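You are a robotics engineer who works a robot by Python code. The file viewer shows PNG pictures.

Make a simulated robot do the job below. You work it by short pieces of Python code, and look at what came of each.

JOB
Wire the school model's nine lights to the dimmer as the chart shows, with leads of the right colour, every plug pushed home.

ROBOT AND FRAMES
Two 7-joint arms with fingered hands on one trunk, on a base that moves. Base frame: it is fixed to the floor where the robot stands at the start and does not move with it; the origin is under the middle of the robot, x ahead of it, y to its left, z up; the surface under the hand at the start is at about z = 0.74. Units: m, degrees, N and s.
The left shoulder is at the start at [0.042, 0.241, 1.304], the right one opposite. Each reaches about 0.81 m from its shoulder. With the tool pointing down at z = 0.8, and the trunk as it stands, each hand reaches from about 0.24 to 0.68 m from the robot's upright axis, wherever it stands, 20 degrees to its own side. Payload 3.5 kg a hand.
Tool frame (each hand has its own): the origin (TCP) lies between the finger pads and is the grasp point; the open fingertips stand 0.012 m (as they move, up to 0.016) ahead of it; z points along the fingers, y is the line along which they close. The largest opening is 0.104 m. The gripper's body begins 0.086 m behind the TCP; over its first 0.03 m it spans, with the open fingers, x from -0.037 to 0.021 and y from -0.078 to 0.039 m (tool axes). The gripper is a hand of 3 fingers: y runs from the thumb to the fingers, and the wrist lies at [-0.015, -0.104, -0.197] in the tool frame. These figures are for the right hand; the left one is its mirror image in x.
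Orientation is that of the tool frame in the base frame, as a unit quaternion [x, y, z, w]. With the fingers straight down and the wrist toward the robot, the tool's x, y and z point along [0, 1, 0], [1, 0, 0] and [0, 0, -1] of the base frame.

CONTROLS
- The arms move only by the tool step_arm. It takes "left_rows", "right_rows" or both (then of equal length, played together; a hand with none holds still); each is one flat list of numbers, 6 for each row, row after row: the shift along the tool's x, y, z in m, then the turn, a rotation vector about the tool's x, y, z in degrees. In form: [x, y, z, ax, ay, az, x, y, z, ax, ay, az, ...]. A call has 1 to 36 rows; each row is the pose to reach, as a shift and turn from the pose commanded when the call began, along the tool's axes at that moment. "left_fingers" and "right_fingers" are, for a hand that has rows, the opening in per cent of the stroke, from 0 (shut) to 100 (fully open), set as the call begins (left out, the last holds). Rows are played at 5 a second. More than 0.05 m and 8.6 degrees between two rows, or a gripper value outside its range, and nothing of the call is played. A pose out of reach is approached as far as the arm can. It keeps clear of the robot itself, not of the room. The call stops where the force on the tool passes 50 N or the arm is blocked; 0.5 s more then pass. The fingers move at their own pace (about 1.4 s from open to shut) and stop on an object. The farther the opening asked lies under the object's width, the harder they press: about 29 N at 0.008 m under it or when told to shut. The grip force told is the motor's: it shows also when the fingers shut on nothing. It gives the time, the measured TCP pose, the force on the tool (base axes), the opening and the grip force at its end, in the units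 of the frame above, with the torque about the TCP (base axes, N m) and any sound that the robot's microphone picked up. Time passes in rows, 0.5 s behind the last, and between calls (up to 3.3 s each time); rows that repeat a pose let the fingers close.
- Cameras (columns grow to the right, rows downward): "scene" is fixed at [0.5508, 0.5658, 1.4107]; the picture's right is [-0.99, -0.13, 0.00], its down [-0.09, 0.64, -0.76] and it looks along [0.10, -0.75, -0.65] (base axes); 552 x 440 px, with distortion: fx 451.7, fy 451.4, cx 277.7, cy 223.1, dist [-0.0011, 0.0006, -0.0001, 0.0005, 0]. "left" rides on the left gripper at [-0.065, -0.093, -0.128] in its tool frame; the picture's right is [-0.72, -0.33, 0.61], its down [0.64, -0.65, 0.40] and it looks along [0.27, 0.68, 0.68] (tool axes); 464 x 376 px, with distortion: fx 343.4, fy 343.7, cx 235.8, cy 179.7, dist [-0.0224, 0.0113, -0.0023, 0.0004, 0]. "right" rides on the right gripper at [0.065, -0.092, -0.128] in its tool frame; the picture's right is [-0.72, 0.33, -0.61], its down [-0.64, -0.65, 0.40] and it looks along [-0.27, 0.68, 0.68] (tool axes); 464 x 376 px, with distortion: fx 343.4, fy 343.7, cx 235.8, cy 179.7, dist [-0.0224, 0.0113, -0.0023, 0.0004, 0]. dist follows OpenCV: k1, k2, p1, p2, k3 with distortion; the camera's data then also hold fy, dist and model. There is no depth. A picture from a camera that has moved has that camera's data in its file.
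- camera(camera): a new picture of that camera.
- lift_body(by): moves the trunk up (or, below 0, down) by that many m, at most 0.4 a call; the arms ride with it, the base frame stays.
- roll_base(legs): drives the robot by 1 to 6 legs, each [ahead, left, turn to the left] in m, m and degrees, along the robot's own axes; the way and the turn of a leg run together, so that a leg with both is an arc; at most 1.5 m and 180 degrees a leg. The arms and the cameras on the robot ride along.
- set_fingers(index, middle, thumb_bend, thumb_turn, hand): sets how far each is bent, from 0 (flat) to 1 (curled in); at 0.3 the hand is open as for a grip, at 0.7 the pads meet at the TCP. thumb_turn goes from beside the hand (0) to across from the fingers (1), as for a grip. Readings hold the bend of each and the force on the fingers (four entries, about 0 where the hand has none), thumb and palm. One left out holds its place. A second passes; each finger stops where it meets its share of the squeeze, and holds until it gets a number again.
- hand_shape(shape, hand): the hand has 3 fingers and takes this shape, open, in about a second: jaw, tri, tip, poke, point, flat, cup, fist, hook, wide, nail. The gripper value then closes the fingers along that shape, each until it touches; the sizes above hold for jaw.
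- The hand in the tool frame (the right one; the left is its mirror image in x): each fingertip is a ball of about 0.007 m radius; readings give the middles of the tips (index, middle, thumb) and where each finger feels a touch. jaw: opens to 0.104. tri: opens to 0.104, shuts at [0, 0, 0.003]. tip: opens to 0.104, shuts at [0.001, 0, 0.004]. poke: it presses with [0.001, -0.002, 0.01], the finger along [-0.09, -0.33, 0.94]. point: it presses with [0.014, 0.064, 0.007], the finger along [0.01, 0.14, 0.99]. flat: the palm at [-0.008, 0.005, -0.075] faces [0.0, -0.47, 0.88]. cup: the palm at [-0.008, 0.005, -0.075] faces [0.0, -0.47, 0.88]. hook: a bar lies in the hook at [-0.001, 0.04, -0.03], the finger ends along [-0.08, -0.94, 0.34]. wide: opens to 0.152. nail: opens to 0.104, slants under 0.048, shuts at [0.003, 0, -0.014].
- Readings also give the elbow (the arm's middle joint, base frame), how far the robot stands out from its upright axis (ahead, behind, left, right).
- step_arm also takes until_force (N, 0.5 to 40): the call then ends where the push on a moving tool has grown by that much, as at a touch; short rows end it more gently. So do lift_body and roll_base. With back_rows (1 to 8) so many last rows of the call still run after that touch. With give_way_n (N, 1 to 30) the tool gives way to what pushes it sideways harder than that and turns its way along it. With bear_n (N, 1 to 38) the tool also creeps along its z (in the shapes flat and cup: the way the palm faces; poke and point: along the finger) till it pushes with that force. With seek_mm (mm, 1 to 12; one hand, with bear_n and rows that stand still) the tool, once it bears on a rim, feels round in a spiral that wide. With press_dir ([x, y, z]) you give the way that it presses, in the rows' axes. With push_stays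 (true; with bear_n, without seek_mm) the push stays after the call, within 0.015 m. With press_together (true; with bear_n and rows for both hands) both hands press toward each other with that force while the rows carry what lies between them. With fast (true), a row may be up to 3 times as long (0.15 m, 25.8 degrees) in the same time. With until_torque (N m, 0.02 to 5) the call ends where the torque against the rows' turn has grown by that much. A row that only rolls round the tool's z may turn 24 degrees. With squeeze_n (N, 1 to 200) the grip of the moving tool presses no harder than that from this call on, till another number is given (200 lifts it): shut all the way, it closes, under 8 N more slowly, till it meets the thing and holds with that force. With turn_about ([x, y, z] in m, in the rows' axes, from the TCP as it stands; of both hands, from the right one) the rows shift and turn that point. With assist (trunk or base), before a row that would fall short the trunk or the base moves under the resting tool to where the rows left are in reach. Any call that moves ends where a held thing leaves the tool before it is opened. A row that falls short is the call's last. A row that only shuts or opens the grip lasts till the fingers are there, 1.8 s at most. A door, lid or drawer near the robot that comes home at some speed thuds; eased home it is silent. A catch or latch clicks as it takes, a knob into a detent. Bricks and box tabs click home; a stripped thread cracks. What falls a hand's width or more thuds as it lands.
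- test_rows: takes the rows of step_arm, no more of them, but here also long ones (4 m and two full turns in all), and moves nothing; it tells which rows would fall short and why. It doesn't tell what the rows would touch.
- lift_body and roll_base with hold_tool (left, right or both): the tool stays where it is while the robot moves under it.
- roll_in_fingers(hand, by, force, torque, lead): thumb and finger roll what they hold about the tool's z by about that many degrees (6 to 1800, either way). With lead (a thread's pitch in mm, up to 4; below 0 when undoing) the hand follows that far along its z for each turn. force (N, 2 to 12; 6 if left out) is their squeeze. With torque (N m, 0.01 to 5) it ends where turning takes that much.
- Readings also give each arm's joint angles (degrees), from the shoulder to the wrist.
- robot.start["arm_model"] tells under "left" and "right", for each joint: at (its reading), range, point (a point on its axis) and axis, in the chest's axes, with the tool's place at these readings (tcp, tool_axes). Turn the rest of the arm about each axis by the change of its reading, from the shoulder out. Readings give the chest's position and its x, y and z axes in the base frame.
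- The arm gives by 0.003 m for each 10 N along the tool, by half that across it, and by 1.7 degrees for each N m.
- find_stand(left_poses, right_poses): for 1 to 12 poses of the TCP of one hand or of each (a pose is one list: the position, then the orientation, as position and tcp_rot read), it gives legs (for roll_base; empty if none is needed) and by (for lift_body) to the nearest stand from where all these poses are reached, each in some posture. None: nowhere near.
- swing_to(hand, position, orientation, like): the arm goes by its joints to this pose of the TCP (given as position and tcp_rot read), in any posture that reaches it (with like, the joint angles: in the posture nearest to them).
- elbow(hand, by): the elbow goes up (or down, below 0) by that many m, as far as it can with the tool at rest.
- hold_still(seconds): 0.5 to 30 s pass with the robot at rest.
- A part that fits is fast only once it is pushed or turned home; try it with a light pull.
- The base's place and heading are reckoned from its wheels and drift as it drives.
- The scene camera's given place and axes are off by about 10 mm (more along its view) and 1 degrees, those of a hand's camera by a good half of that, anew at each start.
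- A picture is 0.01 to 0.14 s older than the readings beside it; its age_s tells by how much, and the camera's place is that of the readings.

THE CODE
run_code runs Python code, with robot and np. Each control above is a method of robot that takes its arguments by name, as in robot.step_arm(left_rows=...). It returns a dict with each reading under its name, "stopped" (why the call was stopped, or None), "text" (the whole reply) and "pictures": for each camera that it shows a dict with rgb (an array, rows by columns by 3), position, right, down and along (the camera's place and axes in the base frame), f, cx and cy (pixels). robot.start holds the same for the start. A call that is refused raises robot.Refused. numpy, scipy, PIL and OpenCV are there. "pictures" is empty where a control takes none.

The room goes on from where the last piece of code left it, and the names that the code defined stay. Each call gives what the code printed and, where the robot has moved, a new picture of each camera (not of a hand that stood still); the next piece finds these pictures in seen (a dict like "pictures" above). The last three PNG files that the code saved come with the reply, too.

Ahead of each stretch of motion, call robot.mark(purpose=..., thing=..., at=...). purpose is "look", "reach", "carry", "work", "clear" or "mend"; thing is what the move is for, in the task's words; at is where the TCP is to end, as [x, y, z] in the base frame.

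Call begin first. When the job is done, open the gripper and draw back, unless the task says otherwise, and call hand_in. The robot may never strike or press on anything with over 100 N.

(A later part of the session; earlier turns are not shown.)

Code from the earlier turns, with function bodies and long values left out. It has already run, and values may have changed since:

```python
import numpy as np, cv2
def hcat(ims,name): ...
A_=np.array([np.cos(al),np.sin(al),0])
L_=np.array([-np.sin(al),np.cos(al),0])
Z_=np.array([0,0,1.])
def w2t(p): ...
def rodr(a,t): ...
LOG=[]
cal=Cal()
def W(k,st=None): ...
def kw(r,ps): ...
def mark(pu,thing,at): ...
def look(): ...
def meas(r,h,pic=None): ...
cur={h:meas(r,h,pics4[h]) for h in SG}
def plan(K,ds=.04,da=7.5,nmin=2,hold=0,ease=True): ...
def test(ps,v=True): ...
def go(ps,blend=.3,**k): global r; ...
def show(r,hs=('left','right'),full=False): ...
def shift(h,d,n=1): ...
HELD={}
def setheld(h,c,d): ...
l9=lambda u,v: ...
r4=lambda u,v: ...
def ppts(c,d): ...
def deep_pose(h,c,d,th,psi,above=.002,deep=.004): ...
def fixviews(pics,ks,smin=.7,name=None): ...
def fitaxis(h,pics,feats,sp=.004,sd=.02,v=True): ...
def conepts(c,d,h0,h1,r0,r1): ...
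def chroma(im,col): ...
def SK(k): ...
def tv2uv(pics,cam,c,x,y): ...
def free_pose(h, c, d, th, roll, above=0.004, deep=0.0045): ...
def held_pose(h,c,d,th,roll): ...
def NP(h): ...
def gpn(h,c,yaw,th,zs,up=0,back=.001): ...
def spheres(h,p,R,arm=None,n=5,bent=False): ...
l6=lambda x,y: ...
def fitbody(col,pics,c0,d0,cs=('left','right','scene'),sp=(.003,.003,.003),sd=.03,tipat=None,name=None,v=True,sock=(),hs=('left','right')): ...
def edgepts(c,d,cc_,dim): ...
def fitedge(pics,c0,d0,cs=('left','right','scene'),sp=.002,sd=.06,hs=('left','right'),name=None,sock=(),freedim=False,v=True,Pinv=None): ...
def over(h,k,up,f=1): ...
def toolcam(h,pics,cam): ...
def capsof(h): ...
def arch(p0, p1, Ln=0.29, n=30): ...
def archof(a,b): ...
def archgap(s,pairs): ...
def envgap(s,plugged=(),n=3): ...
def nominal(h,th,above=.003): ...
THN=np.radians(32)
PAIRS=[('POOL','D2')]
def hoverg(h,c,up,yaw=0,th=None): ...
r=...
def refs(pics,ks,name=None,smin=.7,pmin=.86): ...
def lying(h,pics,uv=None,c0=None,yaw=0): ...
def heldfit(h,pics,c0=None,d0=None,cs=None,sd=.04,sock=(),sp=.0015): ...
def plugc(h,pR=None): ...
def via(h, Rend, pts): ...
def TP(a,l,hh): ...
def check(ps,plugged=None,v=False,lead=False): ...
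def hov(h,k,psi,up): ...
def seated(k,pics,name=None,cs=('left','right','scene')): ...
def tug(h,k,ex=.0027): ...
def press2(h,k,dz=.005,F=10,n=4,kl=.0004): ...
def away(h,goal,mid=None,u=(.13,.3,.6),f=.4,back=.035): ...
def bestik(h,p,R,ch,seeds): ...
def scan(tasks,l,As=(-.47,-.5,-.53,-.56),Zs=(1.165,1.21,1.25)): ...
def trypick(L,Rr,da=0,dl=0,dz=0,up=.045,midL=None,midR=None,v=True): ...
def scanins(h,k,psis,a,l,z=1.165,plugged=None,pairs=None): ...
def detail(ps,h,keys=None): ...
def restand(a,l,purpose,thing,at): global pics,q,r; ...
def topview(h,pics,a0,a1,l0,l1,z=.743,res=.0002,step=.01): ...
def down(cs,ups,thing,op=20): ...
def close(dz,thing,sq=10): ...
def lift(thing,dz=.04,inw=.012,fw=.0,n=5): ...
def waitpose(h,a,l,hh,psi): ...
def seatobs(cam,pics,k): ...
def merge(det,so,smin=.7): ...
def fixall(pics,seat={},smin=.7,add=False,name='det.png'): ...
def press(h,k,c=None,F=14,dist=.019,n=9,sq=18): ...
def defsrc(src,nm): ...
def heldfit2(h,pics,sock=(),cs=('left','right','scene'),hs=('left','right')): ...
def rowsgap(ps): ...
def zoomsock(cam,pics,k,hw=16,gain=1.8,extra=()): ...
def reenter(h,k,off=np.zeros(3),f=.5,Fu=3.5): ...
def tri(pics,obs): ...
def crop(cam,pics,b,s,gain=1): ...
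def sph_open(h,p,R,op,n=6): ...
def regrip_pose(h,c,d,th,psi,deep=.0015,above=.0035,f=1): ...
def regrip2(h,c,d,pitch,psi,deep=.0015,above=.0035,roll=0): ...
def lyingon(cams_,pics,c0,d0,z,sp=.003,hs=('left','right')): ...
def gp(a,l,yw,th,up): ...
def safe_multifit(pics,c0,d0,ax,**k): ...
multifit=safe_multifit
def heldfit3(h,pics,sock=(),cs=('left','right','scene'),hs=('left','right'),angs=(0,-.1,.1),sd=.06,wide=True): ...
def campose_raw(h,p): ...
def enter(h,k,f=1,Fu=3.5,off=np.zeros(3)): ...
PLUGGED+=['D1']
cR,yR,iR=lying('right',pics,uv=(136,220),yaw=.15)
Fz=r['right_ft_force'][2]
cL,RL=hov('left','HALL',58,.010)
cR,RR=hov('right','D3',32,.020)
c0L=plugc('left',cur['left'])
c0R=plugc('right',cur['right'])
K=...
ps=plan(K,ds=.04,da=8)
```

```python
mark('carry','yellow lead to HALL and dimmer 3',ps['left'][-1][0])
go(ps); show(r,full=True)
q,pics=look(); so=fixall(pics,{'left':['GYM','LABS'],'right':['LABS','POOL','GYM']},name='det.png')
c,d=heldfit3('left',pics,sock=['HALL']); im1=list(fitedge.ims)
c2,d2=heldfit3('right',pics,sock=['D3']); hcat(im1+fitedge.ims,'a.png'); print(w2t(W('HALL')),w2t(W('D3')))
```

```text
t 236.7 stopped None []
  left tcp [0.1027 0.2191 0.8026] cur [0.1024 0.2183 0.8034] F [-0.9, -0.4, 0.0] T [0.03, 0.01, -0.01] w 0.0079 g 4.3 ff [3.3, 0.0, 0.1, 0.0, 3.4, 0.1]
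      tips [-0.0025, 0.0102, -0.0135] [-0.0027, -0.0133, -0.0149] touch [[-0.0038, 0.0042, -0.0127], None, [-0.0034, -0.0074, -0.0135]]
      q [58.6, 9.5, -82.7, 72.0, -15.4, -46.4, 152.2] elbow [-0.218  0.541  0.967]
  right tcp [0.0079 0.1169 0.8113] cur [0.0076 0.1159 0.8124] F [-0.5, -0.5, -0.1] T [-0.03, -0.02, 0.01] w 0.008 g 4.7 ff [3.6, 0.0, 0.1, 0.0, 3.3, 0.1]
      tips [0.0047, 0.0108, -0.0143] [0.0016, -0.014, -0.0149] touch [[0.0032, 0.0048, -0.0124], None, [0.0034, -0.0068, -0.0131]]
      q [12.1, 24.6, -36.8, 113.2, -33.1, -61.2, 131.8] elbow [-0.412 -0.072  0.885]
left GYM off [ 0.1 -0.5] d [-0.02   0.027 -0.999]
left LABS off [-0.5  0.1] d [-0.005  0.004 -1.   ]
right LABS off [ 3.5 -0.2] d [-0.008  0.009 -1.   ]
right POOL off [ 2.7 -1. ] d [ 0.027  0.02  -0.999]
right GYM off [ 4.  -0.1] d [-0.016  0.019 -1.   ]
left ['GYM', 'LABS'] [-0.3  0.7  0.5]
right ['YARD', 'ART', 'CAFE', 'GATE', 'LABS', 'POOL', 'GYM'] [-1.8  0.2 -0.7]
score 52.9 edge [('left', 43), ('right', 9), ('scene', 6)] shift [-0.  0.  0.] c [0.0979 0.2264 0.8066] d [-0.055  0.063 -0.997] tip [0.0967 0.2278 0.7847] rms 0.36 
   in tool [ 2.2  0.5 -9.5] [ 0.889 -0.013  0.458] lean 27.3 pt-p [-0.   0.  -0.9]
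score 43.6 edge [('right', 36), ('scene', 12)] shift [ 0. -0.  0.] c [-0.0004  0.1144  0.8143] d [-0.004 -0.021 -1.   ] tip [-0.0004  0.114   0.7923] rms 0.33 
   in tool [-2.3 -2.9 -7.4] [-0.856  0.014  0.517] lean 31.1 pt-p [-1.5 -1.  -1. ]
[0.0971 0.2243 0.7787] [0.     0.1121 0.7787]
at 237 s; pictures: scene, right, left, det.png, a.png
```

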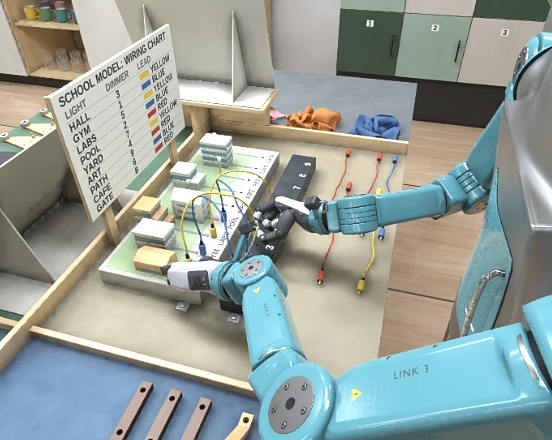

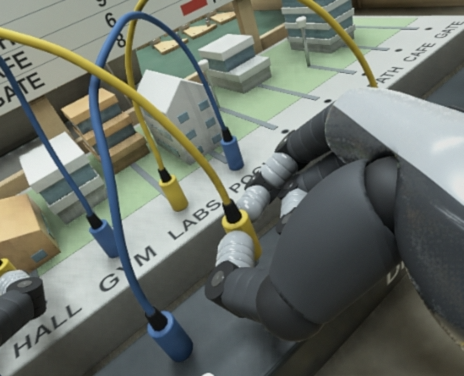

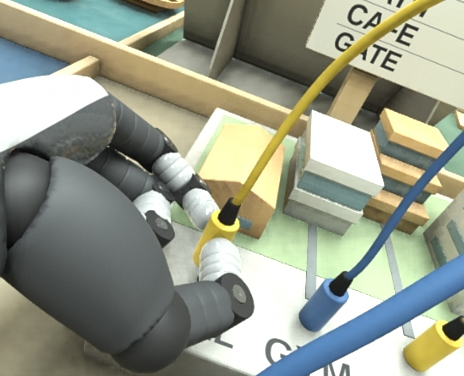

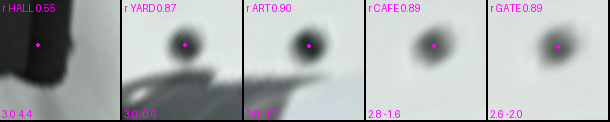

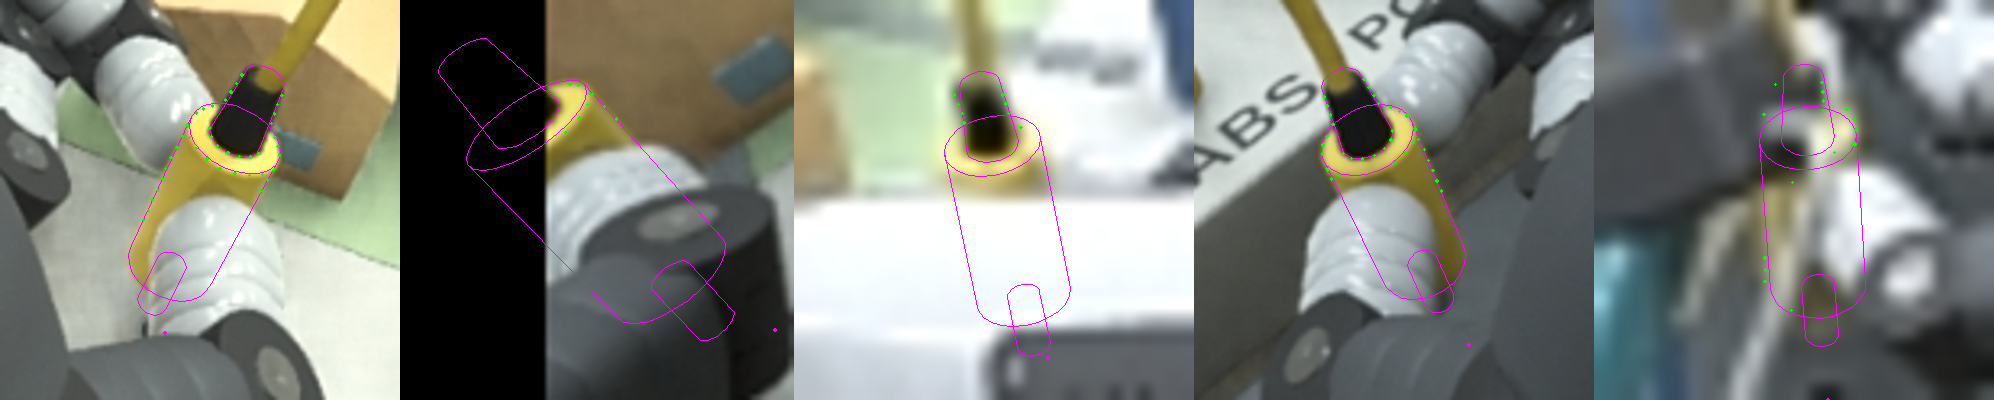

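```python
for cs in(('left',),('left','scene')):
    c_,d_=heldfit3('left',pics,sock=['HALL'],cs=cs,wide=False)
print(w2t(cur['left'][0]),w2t(meas(r,'left',pics['left'])[0]))
hcat(fitedge.ims,'a.png')
```

```text
score 39.6 edge [('left', 43)] shift [-0.  0.  0.] c [0.0957 0.2264 0.8086] d [-0.063  0.058 -0.996] tip [0.0943 0.2277 0.7867] rms 0.4 
   in tool [  1.1  -1.3 -11.5] [ 0.889 -0.023  0.458] lean 27.3 pt-p [-0.   0.  -0.9]
score 43.4 edge [('left', 43), ('scene', 6)] shift [-0.  0.  0.] c [0.097  0.2264 0.8074] d [-0.063  0.06  -0.996] tip [0.0956 0.2277 0.7855] rms 0.38 
   in tool [  1.8  -0.2 -10.3] [ 0.89  -0.021  0.456] lean 27.2 pt-p [-0.   0.  -0.9]
[0.1024 0.2183 0.8034] [0.1023 0.2189 0.8018]
at 237 s; pictures: a.png
```

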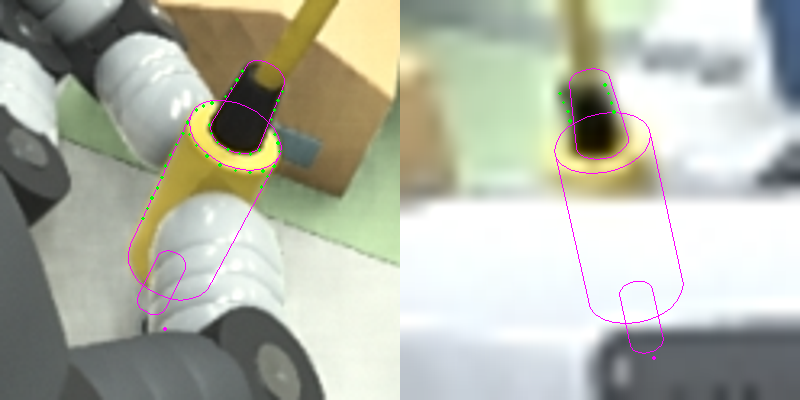

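```python
setheld('left',c-.0003*A_+.0003*Z_,d); setheld('right',c2,d2)
enter('left','HALL',f=.8)
q,pics=look(); so=fixall(pics,{'left':['GYM','LABS'],'right':['LABS','POOL','GYM']},name=None)
c,d=heldfit3('left',pics,sock=['HALL'],wide=False); hcat(fitedge.ims+[zoomsock('left',pics,'HALL',16,1,extra=[c+.022*d]).resize((400,400))],'a.png')
```

```text
t 238.6 stopped None []
  left tcp [0.102  0.2163 0.7928] cur [0.1022 0.2157 0.7919] F [-0.9, 0.8, 3.7] T [0.04, -0.02, 0.01] w 0.0081 g 9.6 ff [7.2, 0.0, 0.1, 0.0, 6.5, 0.0]
      tips [-0.0025, 0.0102, -0.0135] [-0.0027, -0.0133, -0.0149] touch [[-0.0002, 0.005, -0.009], None, [-0.0023, -0.0075, -0.0101]]
tip rel socket [-0.  0. -6.]
left GYM off [ 1.8 -0.9] d [-0.006  0.01  -1.   ]
left LABS off [ 0.7 -0.3] d [-0.013  0.01  -1.   ]
right LABS off [ 3.5 -0.2] d [-0.006  0.008 -1.   ]
right POOL off [ 2.7 -1. ] d [ 0.028  0.02  -0.999]
right GYM off [ 4.  -0.1] d [-0.017  0.019 -1.   ]
left ['GYM', 'LABS'] [-1.2  0.8 -0.1]
right ['YARD', 'ART', 'CAFE', 'GATE', 'LABS', 'POOL', 'GYM'] [-1.9  0.3 -0.7]
score 85.4 edge [('left', 46), ('right', 32), ('scene', 20)] shift [-0.1  0.   0. ] c [0.0964 0.2233 0.7979] d [ 0.01   0.071 -0.997] tip [0.0966 0.2249 0.776 ] rms 0.49 
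   in tool [ -0.9  -0.8 -11.3] [0.906 0.036 0.423] lean 25.0 pt-p [ 0.7 -0.7 -1. ]
at 239 s; pictures: scene, left, a.png
```

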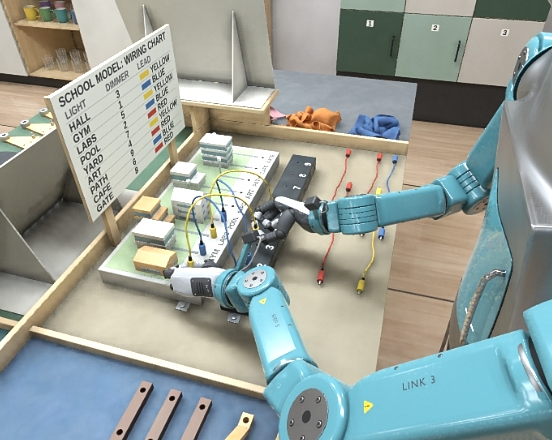

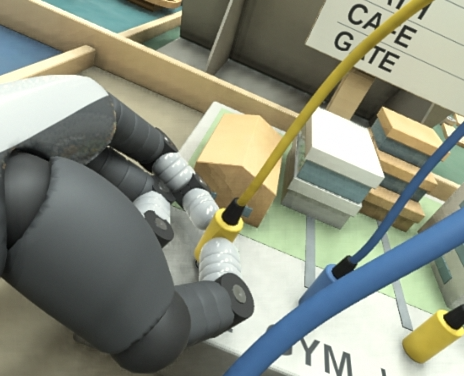

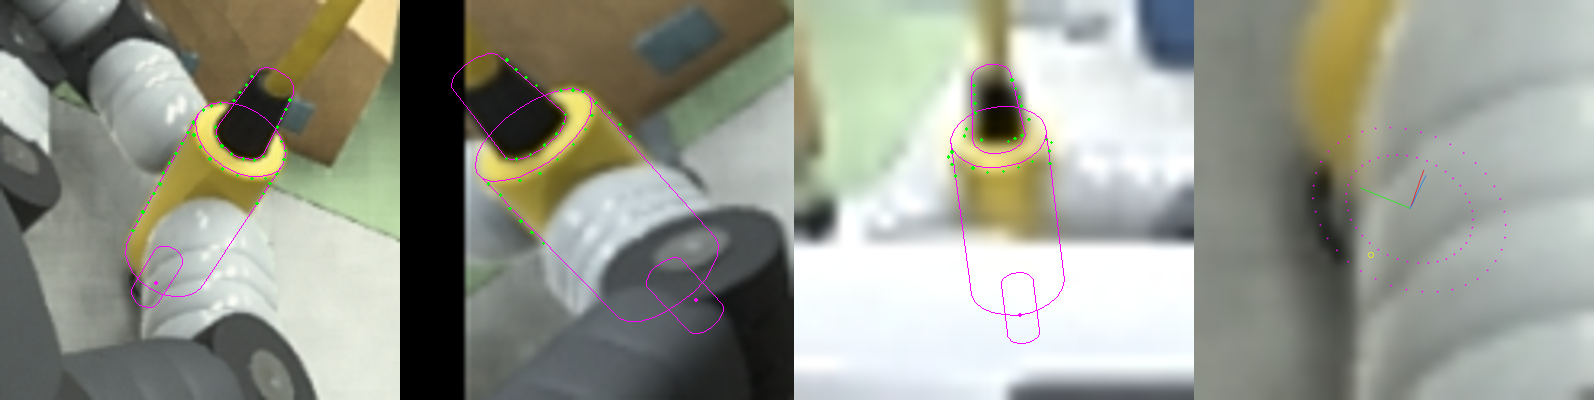

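```python
ok=press('left','HALL',c,dist=.018)
q,pics=look(); so=fixall(pics,{'left':['LABS'],'right':['LABS','POOL','GYM']},name=None)
def seatfit(h,k,pics,name='a.png'):
    c,d=multifit(pics,W(k)+.0128*Z_,-Z_,cur[h][1][:,1],angs=(0,-.07,.07),offs=(np.zeros(3),.002*Z_),sock=[k])
    if name: hcat(fitedge.ims,name)
    return c,d
c,d=seatfit('left','HALL',pics)
```

```text
t 241.3 stopped stopped in row 9 (left hand): the force on the tool changed by as much as was asked; the commanded pose now lies on the row's line, as far along as the tool got []
  left tcp [0.1027 0.2168 0.7833] cur [0.1028 0.2167 0.7833] F [-1.4, 0.7, 2.3] T [-0.01, 0.02, 0.06] w 0.0073 g 18.2 ff [14.6, 0.8, 0.0, 0.1, 16.6, 0.1]
      tips [-0.0072, 0.0092, -0.0129] [-0.0047, -0.0133, -0.0147] touch [[-0.0035, 0.0049, -0.01], [0.0179, 0.0239, -0.0273], [-0.0043, -0.0082, -0.0102]]
left LABS off [-0.2  0.5] d [-0.003 -0.003 -1.   ]
right LABS off [ 0.3 -1.3] d [-0.001  0.006 -1.   ]
right POOL off [-0.6 -1.5] d [ 0.035  0.016 -0.999]
right GYM off [ 0.7 -1.8] d [-0.014  0.016 -1.   ]
left ['LABS'] [-0.  -0.2  0.2]
right ['YARD', 'ART', 'CAFE', 'GATE', 'LABS', 'POOL', 'GYM'] [-0.8  1.6  0.5]
score 84.3 edge [('left', 50), ('right', 47), ('scene', 10)] shift [-0.1  0.   0. ] c [0.0945 0.2212 0.7979] d [-0.05   0.117 -0.992] tip [0.0934 0.2238 0.7761] rms 0.69
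at 241 s; pictures: scene, left, a.png
```

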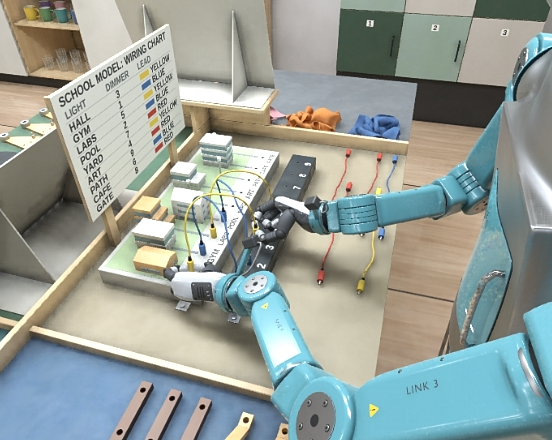

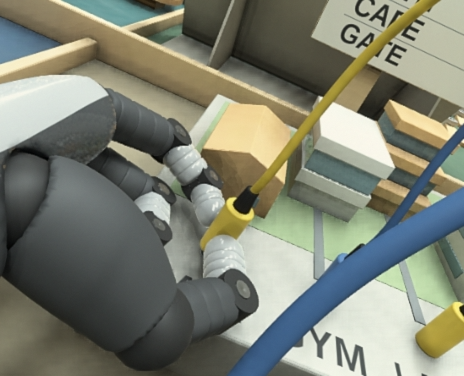

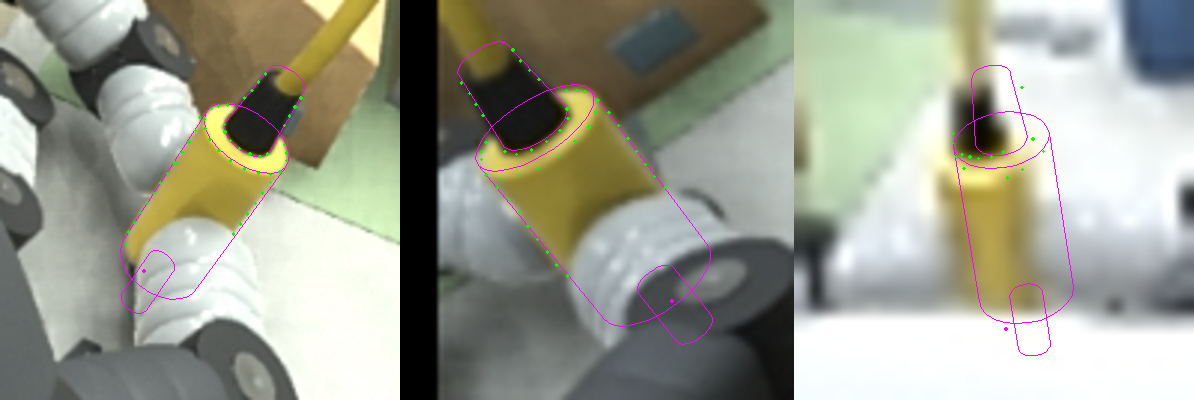

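```python
so=fixall(pics,{'left':['LABS'],'right':['LABS','POOL','GYM','D2']},name=None)
pr=lambda c,d:np.repeat(((c+d*((c[2]-W('HALL')[2]+.002)/-d[2]))-W('HALL'))[:2]/.0005,3)
c,d=multifit(pics,W('HALL')+.017*Z_-.002*L_,rodr(A_,.1)@-Z_,cur['left'][1][:,1],angs=(0,-.07,.07),offs=(np.zeros(3),.002*Z_,-.002*Z_),sock=['HALL'],prior=pr); hcat(fitedge.ims,'a.png')
p,R=cur['left']; print((R.T@(c-p)*1e3).round(1),(R.T@d).round(3),'pitch',np.degrees(np.arcsin(-R[2,2])))
for cs in(('left',),('right',),('scene',)): multifit(pics,c,d,R[:,1],angs=(0,),offs=(np.zeros(3),.0015*Z_,-.0015*Z_),cs=cs,prior=pr)
```

```text
left LABS off [-0.  0.] d [-0.004 -0.001 -1.   ]
right LABS off [0.2 0.2] d [-0.003  0.006 -1.   ]
right POOL off [-0.5 -0.3] d [ 0.03   0.017 -0.999]
right GYM off [ 0.3 -0.1] d [-0.017  0.015 -1.   ]
right D2 off [-1.1  0.5] d [ 0.007 -0.004 -1.   ]
left ['LABS'] [-0.  -0.2  0.2]
right ['YARD', 'ART', 'CAFE', 'GATE', 'LABS', 'POOL', 'GYM', 'D2'] [0.3 1.3 0.5]
score 95.0 edge [('left', 51), ('right', 48), ('scene', 10)] shift [ 0. -0.  0.] c [0.0968 0.2211 0.7968] d [-0.001  0.118 -0.993] tip [0.0968 0.2237 0.7749] rms 0.54 
[ -8.7  -2.6 -12.4] [0.925 0.048 0.376] pitch 27.866966421775082
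score 46.4 edge [('left', 51)] shift [ 0. -0. -0.] c [0.0976 0.2209 0.7959] d [-0.022  0.12  -0.992] tip [0.0972 0.2236 0.7741] rms 0.6 
score 43.9 edge [('right', 47)] shift [ 0.  0. -0.] c [0.0971 0.2214 0.7965] d [-0.001  0.129 -0.992] tip [0.0971 0.2242 0.7747] rms 0.39 
score 20.3 edge [('scene', 23)] shift [-0.  0. -0.] c [0.0978 0.222  0.7956] d [-0.034  0.12  -0.992] tip [0.097  0.2246 0.7737] rms 0.3
at 241 s; pictures: a.png
```

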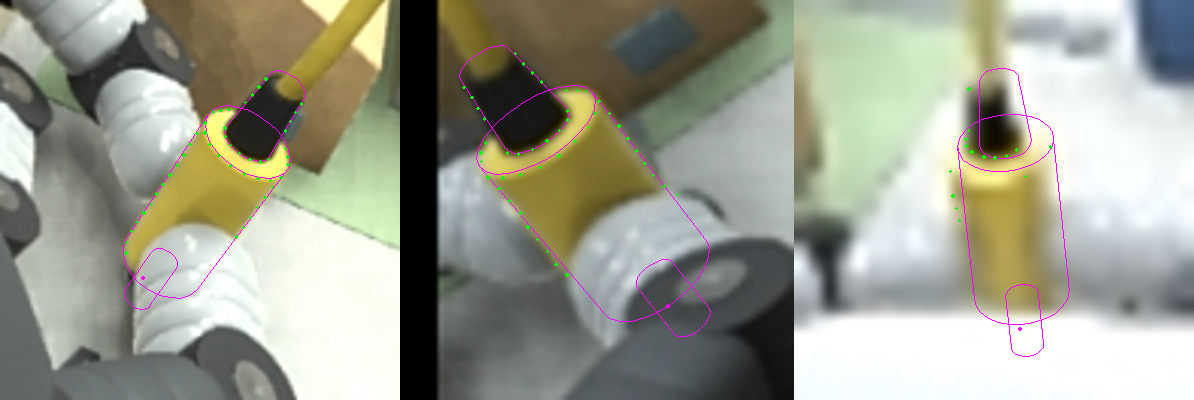

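```python
c=c+np.array([0,0,-.0006])+.0004*A_
p,R=cur['left']
g=regrip2('left',c,d,35,58,deep=.0028,above=.0055)
s=sph_open('left',*g,16); print(envgap(s,PLUGGED),sorted(archgap(s,PAIRS))[:1],(w2t(g[0])-w2t(p))*1e3)
ps={'left':[(p,R)]+plan({'left':[(1,*g)]},ds=.004,da=3,ease=False)['left']}
if test(ps):
    mark('mend','regrip plug in HALL',g[0]); go(ps,blend=0,left_fingers=15); show(r,('left',))
    q,pics=look(); so=fixall(pics,{'left':['LABS'],'right':['LABS','POOL','GYM','D2']},name=None)
    c,d=multifit(pics,c,d,R[:,1],angs=(0,-.07,.07),offs=(np.zeros(3),.002*Z_),sock=['HALL'],prior=pr); hcat(fitedge.ims,'a.png')
    p,R=cur['left']; print((R.T@(c-p)*1e3).round(1),(R.T@d).round(3))
```

```text
[(0.006, 'box2'), (0.012, 'box1'), (0.028, 'D1')] [(0.01, 'GYM')] [-0.8987 -1.8228  7.9741]
4 rows: every row is in reach
t 243.3 stopped None []
  left tcp [0.1019 0.2145 0.7893] cur [0.1019 0.2149 0.7913] F [0.5, 1.1, -0.1] T [0.0, 0.02, 0.0] w 0.0156 g 0.0 ff [0.0, 0.0, 0.0, 0.0, 0.1, 0.0]
      tips [-0.0029, 0.0151, -0.0142] [-0.0044, -0.0152, -0.0145] touch None
left LABS off [-0.5 -0.4] d [-0.008  0.004 -1.   ]
right LABS off [ 0.3 -1.3] d [-0.001  0.006 -1.   ]
right POOL off [-0.6 -1.5] d [ 0.036  0.015 -0.999]
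right GYM off [ 0.8 -1.8] d [-0.017  0.015 -1.   ]
right D2 off [-0.3 -1. ] d [ 0.01  -0.003 -1.   ]
left ['HALL', 'LABS'] [ 4.  -0.9 -1.2]
right ['YARD', 'ART', 'CAFE', 'GATE', 'LABS', 'POOL', 'GYM', 'D2'] [0.2 1.3 0.5]
score 56.0 edge [('left', 49), ('right', 14), ('scene', 5)] shift [ 0. -0. -0.] c [0.0989 0.2202 0.797 ] d [-0.064  0.085 -0.994] tip [0.0974 0.2221 0.7751] rms 0.76 
[-1.1  0.2 -8.3] [ 0.875 -0.01   0.483]
at 243 s; pictures: scene, left, a.png
```

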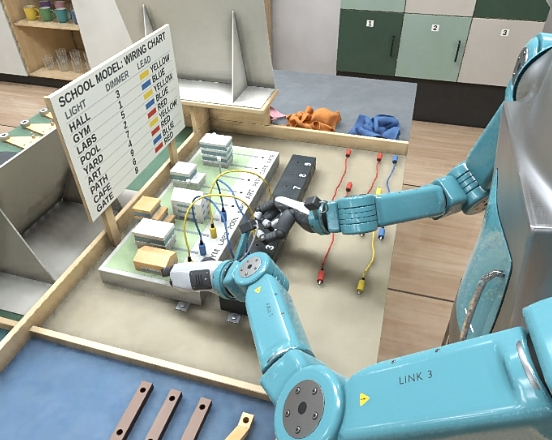

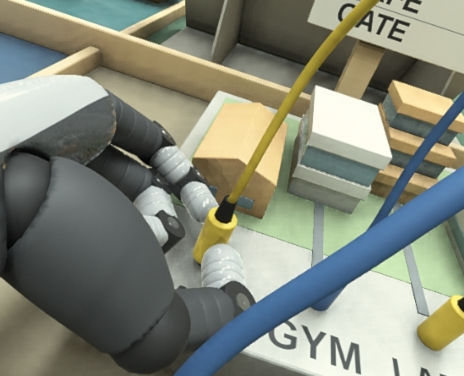

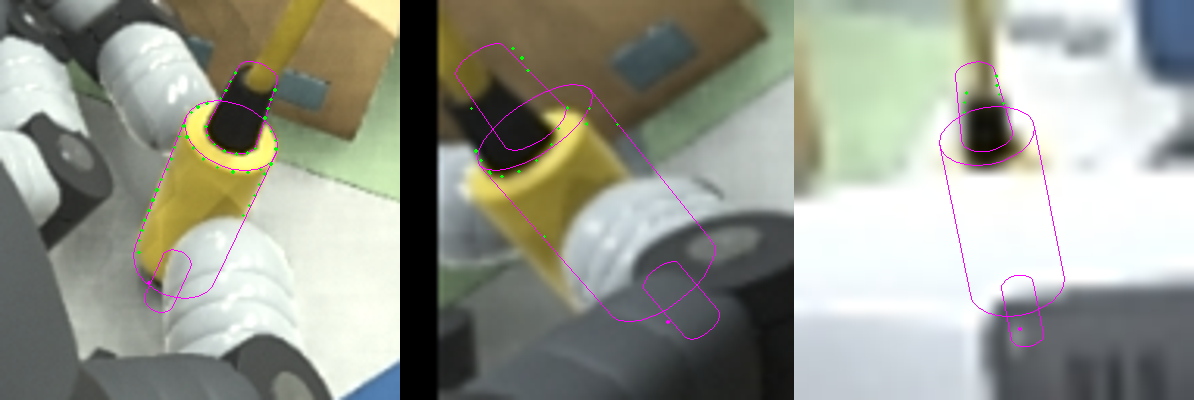

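```python
cal.used=list(PLUGGED)+['HALL']
for cam in pics: pics[cam].pop('fix',None)
so=fixall(pics,{'left':['LABS'],'right':['LABS','POOL','GYM','D2']},name=None)
c,d=multifit(pics,W('HALL')+.017*Z_,-Z_,R[:,1],angs=(0,-.07,.07),offs=(np.zeros(3),.002*Z_,-.002*Z_),sock=['HALL'],prior=pr); hcat(fitedge.ims,'a.png')
p,R=cur['left']; print((R.T@(c-p)*1e3).round(1),(R.T@d).round(3)); pm=meas(r,'left',pics['left'])[0]; print((R.T@(c-pm)*1e3).round(1))
```

```text
left LABS off [-0.5 -0.4] d [-0.008  0.004 -1.   ]
right LABS off [ 0.3 -1.3] d [-0.001  0.006 -1.   ]
right POOL off [-0.6 -1.5] d [ 0.036  0.015 -0.999]
right GYM off [ 0.8 -1.8] d [-0.017  0.015 -1.   ]
right D2 off [-0.3 -1. ] d [ 0.01  -0.003 -1.   ]
left ['LABS'] [0.5 0.3 0. ]
right ['YARD', 'ART', 'CAFE', 'GATE', 'LABS', 'POOL', 'GYM', 'D2'] [0.2 1.3 0.5]
score 77.6 edge [('left', 47), ('right', 36), ('scene', 3)] shift [-0.  0.  0.] c [0.0976 0.2223 0.7962] d [-0.025  0.083 -0.996] tip [0.0971 0.2241 0.7743] rms 0.39 
[ 0.9  0.3 -9.9] [0.864 0.023 0.503]
[ -0.9   1.  -11.5]
at 243 s; pictures: a.png
```

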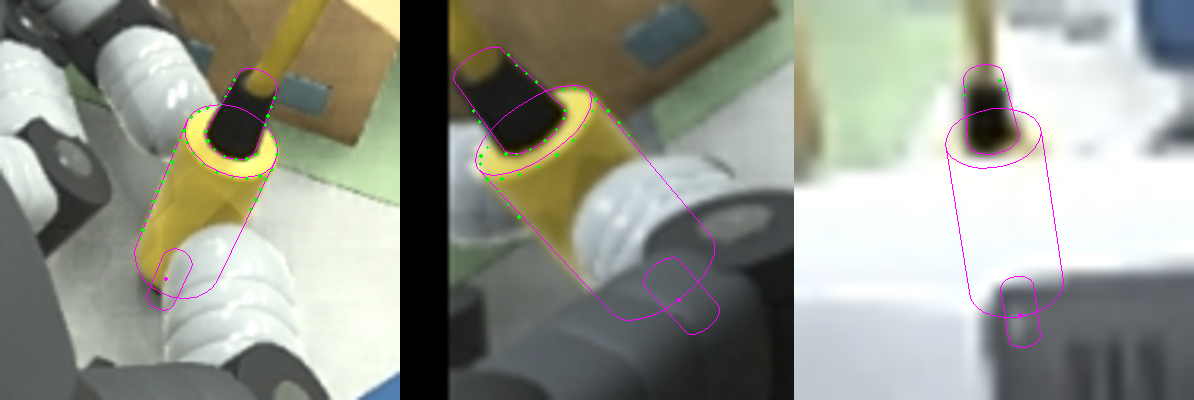

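```python
p,R=cur['left']; lat=.0013*A_+.003*L_
ps={'left':[(p+lat*.6,R),(p+lat,R),(p+lat,R)]}
mark('mend','straighten plug in HALL',p+lat); go(ps,blend=0,left_fingers=0,squeeze_n=16); show(r,('left',))
q,pics=look(); so=fixall(pics,{'left':['LABS'],'right':['LABS','POOL','GYM','D2']},name=None)
c,d=multifit(pics,W('HALL')+.017*Z_,-Z_,R[:,1],angs=(0,-.07,.07),offs=(np.zeros(3),.002*Z_,-.002*Z_),sock=['HALL'],prior=pr); hcat(fitedge.ims,'a.png')
pm=meas(r,'left',pics['left'])[0]; print((R.T@(c-pm)*1e3).round(1))
```

```text
t 244.4 stopped None []
  left tcp [0.1022 0.2167 0.7895] cur [0.1032 0.2179 0.7913] F [-2.6, 1.4, 0.1] T [0.0, 0.06, 0.0] w 0.0076 g 16.1 ff [11.3, 0.0, 0.0, 0.0, 12.7, 0.0]
      tips [-0.0055, 0.0099, -0.0129] [-0.0036, -0.0127, -0.0149] touch [[-0.0024, 0.0045, -0.0091], None, [-0.0006, -0.0081, -0.0091]]
right LABS off [ 0.4 -1.3] d [-0.001  0.006 -1.   ]
right POOL off [-0.5 -1.5] d [ 0.035  0.015 -0.999]
right GYM off [ 0.9 -1.8] d [-0.016  0.016 -1.   ]
right D2 off [-0.3 -1. ] d [ 0.01  -0.003 -1.   ]
right ['YARD', 'ART', 'CAFE', 'GATE', 'LABS', 'POOL', 'GYM', 'D2'] [0.2 1.4 0.4]
score 65.1 edge [('left', 42), ('right', 33), ('scene', 6)] shift [-0.  0.  0.] c [0.098  0.2223 0.7964] d [-0.044  0.073 -0.996] tip [0.097  0.224  0.7745] rms 0.56 
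[-1.9 -0.3 -9.7]
at 244 s; pictures: scene, left, a.png
```

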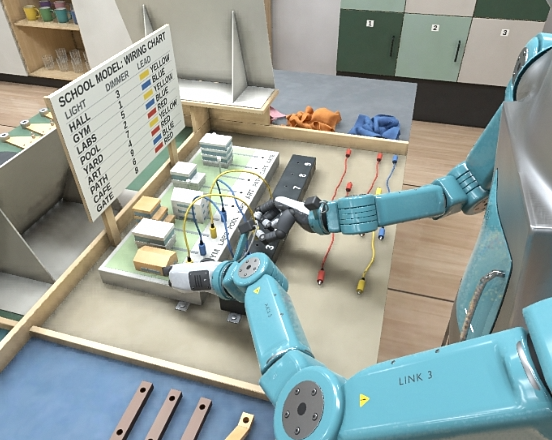

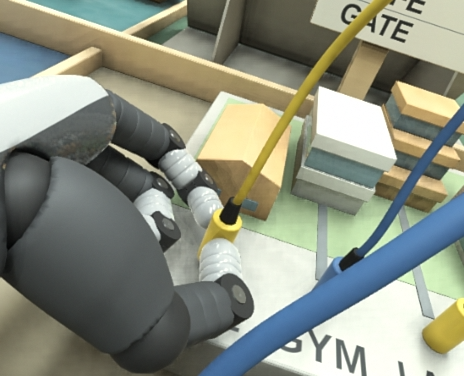

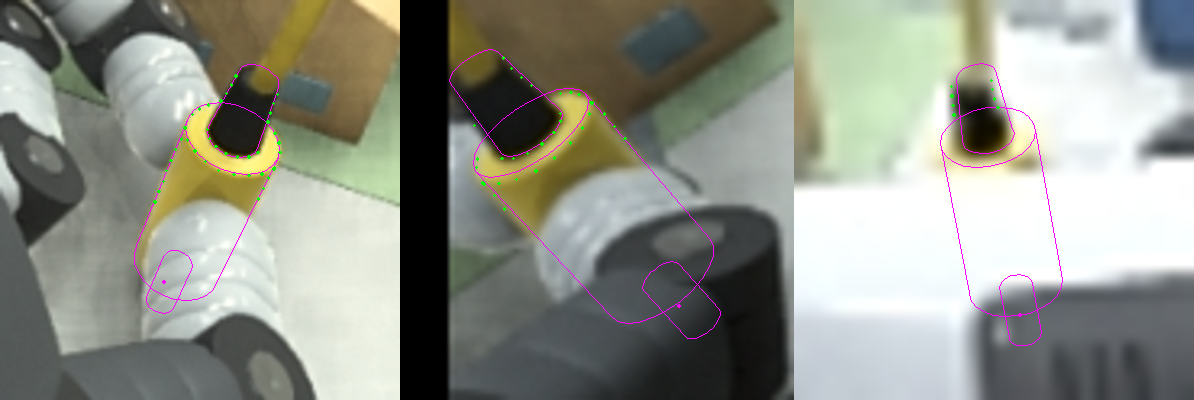

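```python
def pstage(h,k,dz,kl=.0004,sq=None,back=0,n=None,pu='work'):
    Fv=np.array(r[h+'_ft_force']); p,R=cur[h]; f=np.r_[R[:2,2],0]; f/=np.linalg.norm(f)
    lat=np.r_[Fv[:2],0]; nl=np.linalg.norm(lat); lat=lat*max(0,nl-.6)/(nl+1e-9)*kl-back*f
    if np.linalg.norm(lat)>.0025: lat*=.0025/np.linalg.norm(lat)
    n=n or max(2,int(round(dz/.002)))
    ps={h:[(p+lat*min(1,(i+1)/2)-dz*Z_*(i+1)/n,R) for i in range(n)]}
    mark(pu,f'press plug home in {k}',ps[h][-1][0])
    kk={} if sq is None else {'squeeze_n':sq,h+'_fingers':0}
    global r
    r=robot.step_arm(**kw(None,ps),**kk); LOG.append(r); cur[h]=ps[h][-1] if not r['stopped'] else meas(r,h)
    Fv=np.array(r[h+'_ft_force']); print('  stage',r['stopped'],'snap' in r['text'],'F',np.round([Fv@A_,Fv@L_,Fv[2]],1),'tcp',w2t(meas(r,h)[0]),'g',r[h+'_gripper_force'],r[h+'_finger forces'][:2],r[h+'_touch'])
    return 'snap' in r['text']
```

```text
Traceback (most recent call last):
  File "code167", line 9
SyntaxError: name 'r' is used prior to global declaration
at 244 s; pictures: none, as the robot has not moved
```

```python
def pstage(h,k,dz,kl=.0004,sq=None,back=0,n=None,pu='work'):
    global r
    Fv=np.array(r[h+'_ft_force']); p,R=cur[h]; f=np.r_[R[:2,2],0]; f/=np.linalg.norm(f)
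    lat=np.r_[Fv[:2],0]; nl=np.linalg.norm(lat); lat=lat*max(0,nl-.6)/(nl+1e-9)*kl-back*f
    if np.linalg.norm(lat)>.0025: lat*=.0025/np.linalg.norm(lat)
    n=n or max(2,int(round(dz/.002)))
    ps={h:[(p+lat*min(1,(i+1)/2)-dz*Z_*(i+1)/n,R) for i in range(n)]}
    mark(pu,f'press plug home in {k}',ps[h][-1][0])
    kk={} if sq is None else {'squeeze_n':sq,h+'_fingers':0}
    r=robot.step_arm(**kw(None,ps),**kk); LOG.append(r); cur[h]=ps[h][-1] if not r['stopped'] else meas(r,h)
    Fv=np.array(r[h+'_ft_force']); print('  stage',r['stopped'],'snap' in r['text'],'F',np.round([Fv@A_,Fv@L_,Fv[2]],1),'tcp',w2t(meas(r,h)[0]),'g',r[h+'_gripper_force'],r[h+'_finger forces'][:2],r[h+'_touch'])
    return 'snap' in r['text']
ok=pstage('left','HALL',.006,kl=.0005)
if not ok and r['left_ft_force'][2]<12: ok=pstage('left','HALL',.006,sq=20)
q,pics=look(); so=fixall(pics,{'left':['LABS'],'right':['LABS','POOL','GYM','D2']},name=None)
c,d=multifit(pics,W('HALL')+.014*Z_,-Z_,R[:,1],angs=(0,-.07,.07),offs=(np.zeros(3),.002*Z_,-.0015*Z_),sock=['HALL'],prior=pr); hcat(fitedge.ims,'a.png')
```

```text
stage None False F [1.3 1.1 6.2] tcp [0.1019 0.2184 0.7877] g 15.6 [15.1, 0.0] [[0.0004, 0.0045, -0.0088], None, [-0.0013, -0.0079, -0.0086]]
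  stage None False F [-2.1  1.1 11.5] tcp [0.1019 0.218  0.7847] g 19.7 [19.4, 0.0] [[-0.0002, 0.004, -0.0084], None, [-0.0019, -0.0076, -0.0092]]
right LABS off [ 1.7 -1.2] d [-0.002  0.004 -1.   ]
right POOL off [ 1.1 -1.7] d [ 0.03   0.014 -0.999]
right GYM off [ 1.9 -1.5] d [-0.014  0.013 -1.   ]
right D2 off [ 0.5 -0.7] d [ 0.011 -0.007 -1.   ]
right ['YARD', 'ART', 'CAFE', 'GATE', 'LABS', 'POOL', 'GYM', 'D2'] [-0.1  0.9 -0.1]
score 76.5 edge [('left', 48), ('right', 40), ('scene', 10)] shift [-0.  0.  0.] c [0.1022 0.2242 0.7931] d [-0.1    0.045 -0.994] tip [0.1001 0.2251 0.7712] rms 1.12
at 247 s; pictures: scene, left, a.png
```

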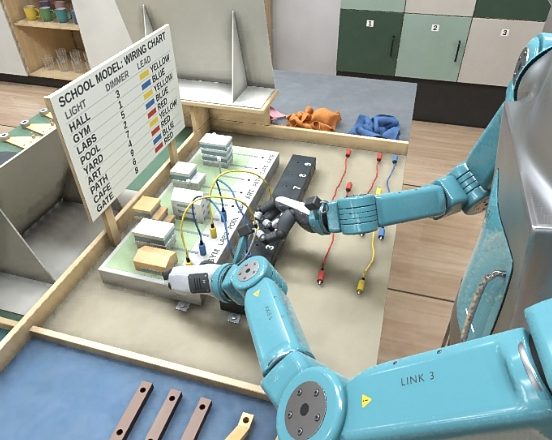

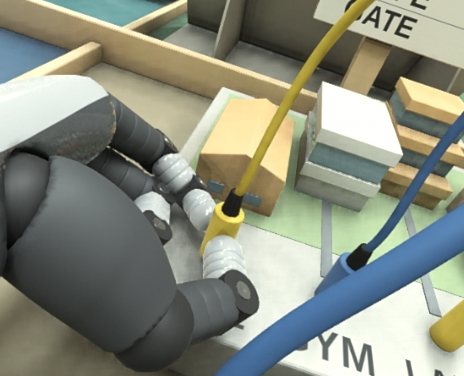

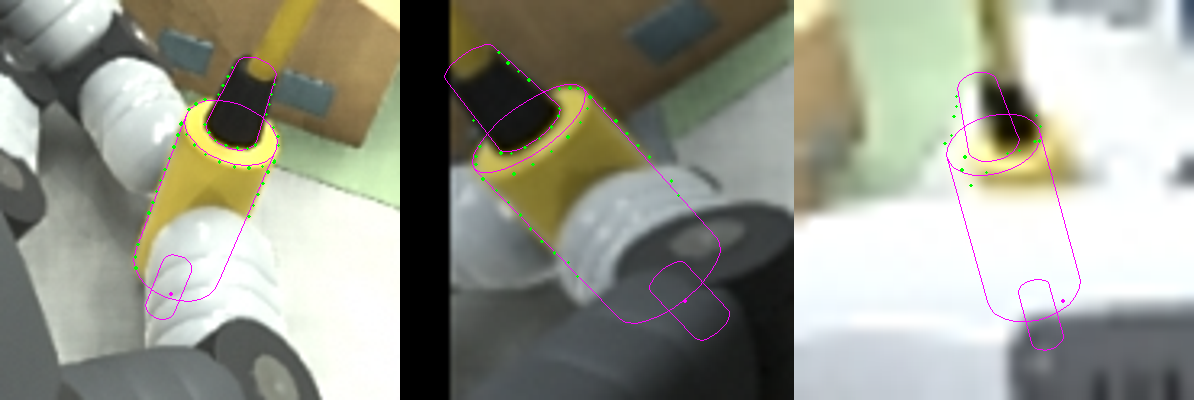

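```python
c,d=multifit(pics,W('HALL')+.017*Z_,-Z_,R[:,1],angs=(0,-.07,.07),offs=(np.zeros(3),.002*Z_,-.002*Z_),sock=['HALL'],prior=pr,cs=('right','scene'))
hcat(fitedge.ims+[crop('right',pics,(0,230,70,330),4,1.2),crop('scene',pics,(170,245,210,285),10)],'a.png'); print(np.degrees(np.arccos(-d[2])))
for L in LOG[-3:]: print(L['left_ft_force'],L['left_wrist_torque'],L['left_fingertips'],L['left_bend'])
```

```text
score 51.5 edge [('right', 40), ('scene', 17)] shift [ 0.  0. -0.] c [0.0991 0.2232 0.7948] d [-0.101  0.038 -0.994] tip [0.0969 0.224  0.7729] rms 0.36 
6.174590891785099
[-2.6, 1.4, 0.1] [0.0, 0.06, 0.0] [[-0.0055, 0.0099, -0.0129], [0.0083, -0.0041, -0.0523], [-0.0036, -0.0127, -0.0149]] [0.75, 0.96, 0.5, 1.0]
[1.4, 0.9, 6.2] [0.06, 0.0, 0.01] [[-0.003, 0.0101, -0.0132], [0.0093, -0.0032, -0.0575], [-0.0046, -0.0124, -0.0147]] [0.74, 1.0, 0.5, 1.0]
[-1.9, 1.4, 11.5] [0.06, 0.01, -0.01] [[-0.0029, 0.0099, -0.0139], [0.0096, -0.0022, -0.0582], [-0.0059, -0.0129, -0.0147]] [0.75, 1.0, 0.5, 1.0]
at 247 s; pictures: a.png
```

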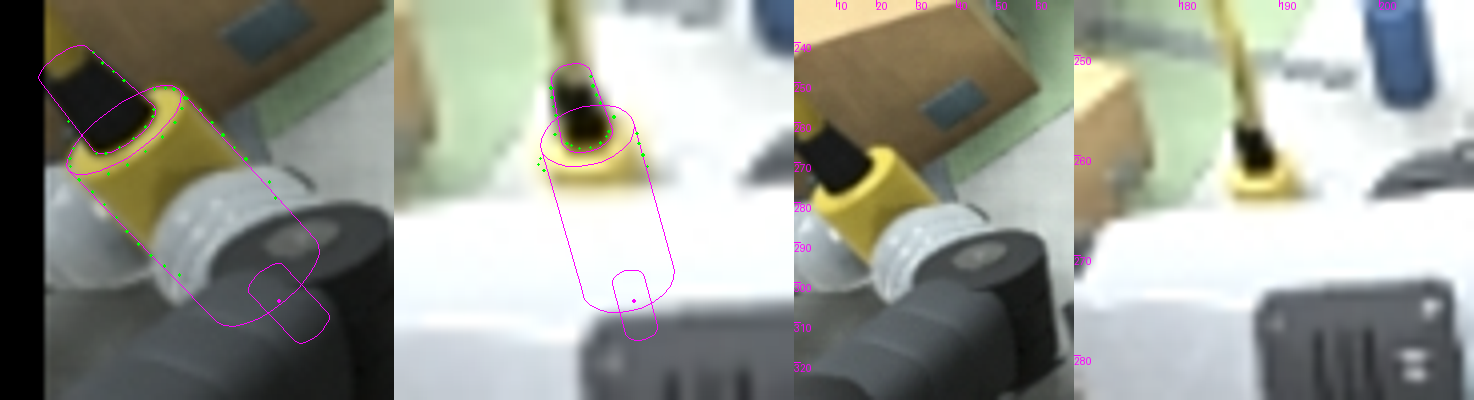

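```python
def pmove(h,k,da,dl,dz,n=3,sq=None,pu='work'):
    global r
    p,R=cur[h]; lat=da*A_+dl*L_
    ps={h:[(p+lat*min(1,(i+1)/2)-dz*Z_*(i+1)/n,R) for i in range(n)]}
    mark(pu,f'press plug home in {k}',ps[h][-1][0])
    kk={} if sq is None else {'squeeze_n':sq,h+'_fingers':0}
    r=robot.step_arm(**kw(None,ps),**kk); LOG.append(r); cur[h]=ps[h][-1] if not r['stopped'] else meas(r,h)
    Fv=np.array(r[h+'_ft_force']); print('  stage',r['stopped'],'snap' in r['text'],'F',np.round([Fv@A_,Fv@L_,Fv[2]],1),'tcp',w2t(meas(r,h)[0]),'g',r[h+'_gripper_force'],r[h+'_finger forces'][:2],r[h+'_touch'])
    return 'snap' in r['text']
ok=pmove('left','HALL',-.002,.0009,.003)
q,pics=look(); so=fixall(pics,{'right':['LABS','POOL','GYM','D2']},name=None)
c,d=multifit(pics,W('HALL')+.014*Z_,-Z_,R[:,1],angs=(0,-.07,.07),offs=(np.zeros(3),.002*Z_,-.0015*Z_),sock=['HALL'],prior=pr,cs=('right','scene')); hcat(fitedge.ims,'a.png')
```

```text
stage None True F [ 2.   1.3 12. ] tcp [0.1019 0.2189 0.7814] g 20.6 [19.7, 0.1] [[-0.0003, 0.0039, -0.0089], None, [-0.003, -0.0082, -0.008]]
right LABS off [ 1.6 -1.3] d [-0.003  0.004 -1.   ]
right POOL off [ 1.  -1.9] d [ 0.03   0.015 -0.999]
right GYM off [ 1.9 -1.6] d [-0.011  0.014 -1.   ]
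right D2 off [ 0.3 -0.8] d [ 0.01  -0.007 -1.   ]
right ['YARD', 'ART', 'CAFE', 'GATE', 'LABS', 'POOL', 'GYM', 'D2'] [ 0.1  1.  -0.1]
score 57.1 edge [('right', 45), ('scene', 17)] shift [ 0.  0. -0.] c [0.0981 0.2238 0.7913] d [-0.058  0.001 -0.998] tip [0.0968 0.2238 0.7693] rms 0.38
at 247 s; pictures: scene, left, a.png
```

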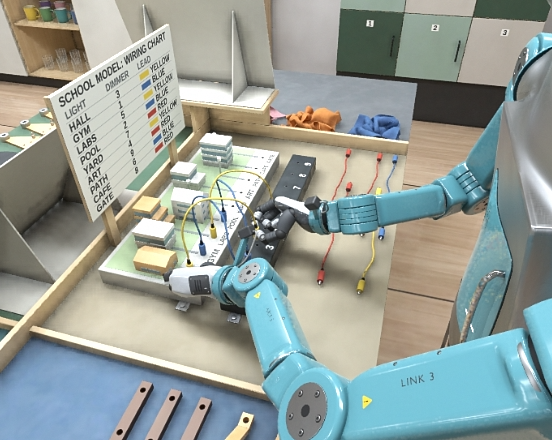

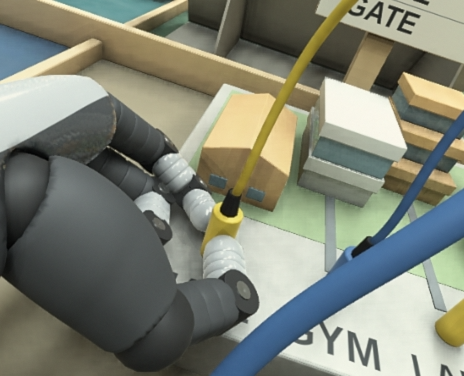

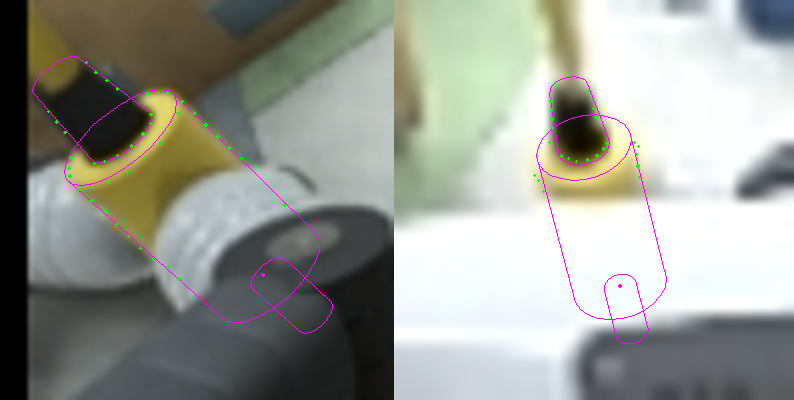

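```python
def tug(h,k,pull=3.):
    Fv=np.array(r[h+'_ft_force']); dz=(Fv[2]+pull)/1650
    ps={h:shift(h,dz*Z_,3)}; ps[h].append(ps[h][-1])
    mark('work',f'light pull on plug in {k}',ps[h][-1][0])
    go(ps,blend=0); Fv=np.array(r[h+'_ft_force']); print('tug F',np.round([Fv@A_,Fv@L_,Fv[2]],1),r['stopped'],[l for l in r['text'].split('\n') if 'heard' in l]); return Fv[2]
tug('left','HALL')
PLUGGED+=['HALL']; cal.used=list(PLUGGED)+['D3']; cal.lying=[k for k in cal.lying if not k.startswith('Y1')]
q,pics=look(); so=fixall(pics,{'right':['LABS','POOL','GYM','D2']},name=None)
c,d=multifit(pics,W('HALL')+.0128*Z_,-Z_,R[:,1],angs=(0,-.07,.07),sock=['HALL'],prior=pr,cs=('right','scene'))
c2,d2=heldfit3('right',pics,sock=['D3']); hcat(fitedge.ims,'a.png')
c3,d3=heldfit3('right',pics,sock=['D3'],cs=('right',),wide=False)
```

```text
tug F [ 2.5 -2.4 -0.1] None []
right LABS off [-1.5 -1.2] d [ 0.002  0.002 -1.   ]
right POOL off [-2.2 -1. ] d [ 0.039  0.011 -0.999]
right GYM off [-1.3 -2.2] d [-0.007  0.01  -1.   ]
right D2 off [-1.4 -1.4] d [ 0.017 -0.005 -1.   ]
right ['YARD', 'ART', 'CAFE', 'GATE', 'LABS', 'POOL', 'GYM', 'D2'] [0.4 1.5 1.5]
score 41.4 edge [('right', 38), ('scene', 6)] shift [ 0.  0. -0.] c [0.0971 0.2243 0.7914] d [ 0.004 -0.016 -1.   ] tip [0.0972 0.2239 0.7694] rms 0.26 
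score 53.4 edge [('right', 41), ('scene', 16)] shift [ 0. -0. -0.] c [-0.0005  0.1148  0.8156] d [-0.018 -0.016 -1.   ] tip [-0.0009  0.1144  0.7936] rms 0.28 
   in tool [-1.2 -3.3 -8. ] [-0.86   0.003  0.509] lean 30.6 pt-p [ 1.8 -1.2  0.1]
score 39.4 edge [('right', 41)] shift [ 0. -0. -0.] c [-0.0006  0.1148  0.8157] d [-0.017 -0.016 -1.   ] tip [-0.001   0.1145  0.7937] rms 0.27 
   in tool [-1.1 -3.4 -8.1] [-0.86   0.003  0.51 ] lean 30.6 pt-p [ 1.8 -1.2  0.1]
at 248 s; pictures: scene, a.png
```

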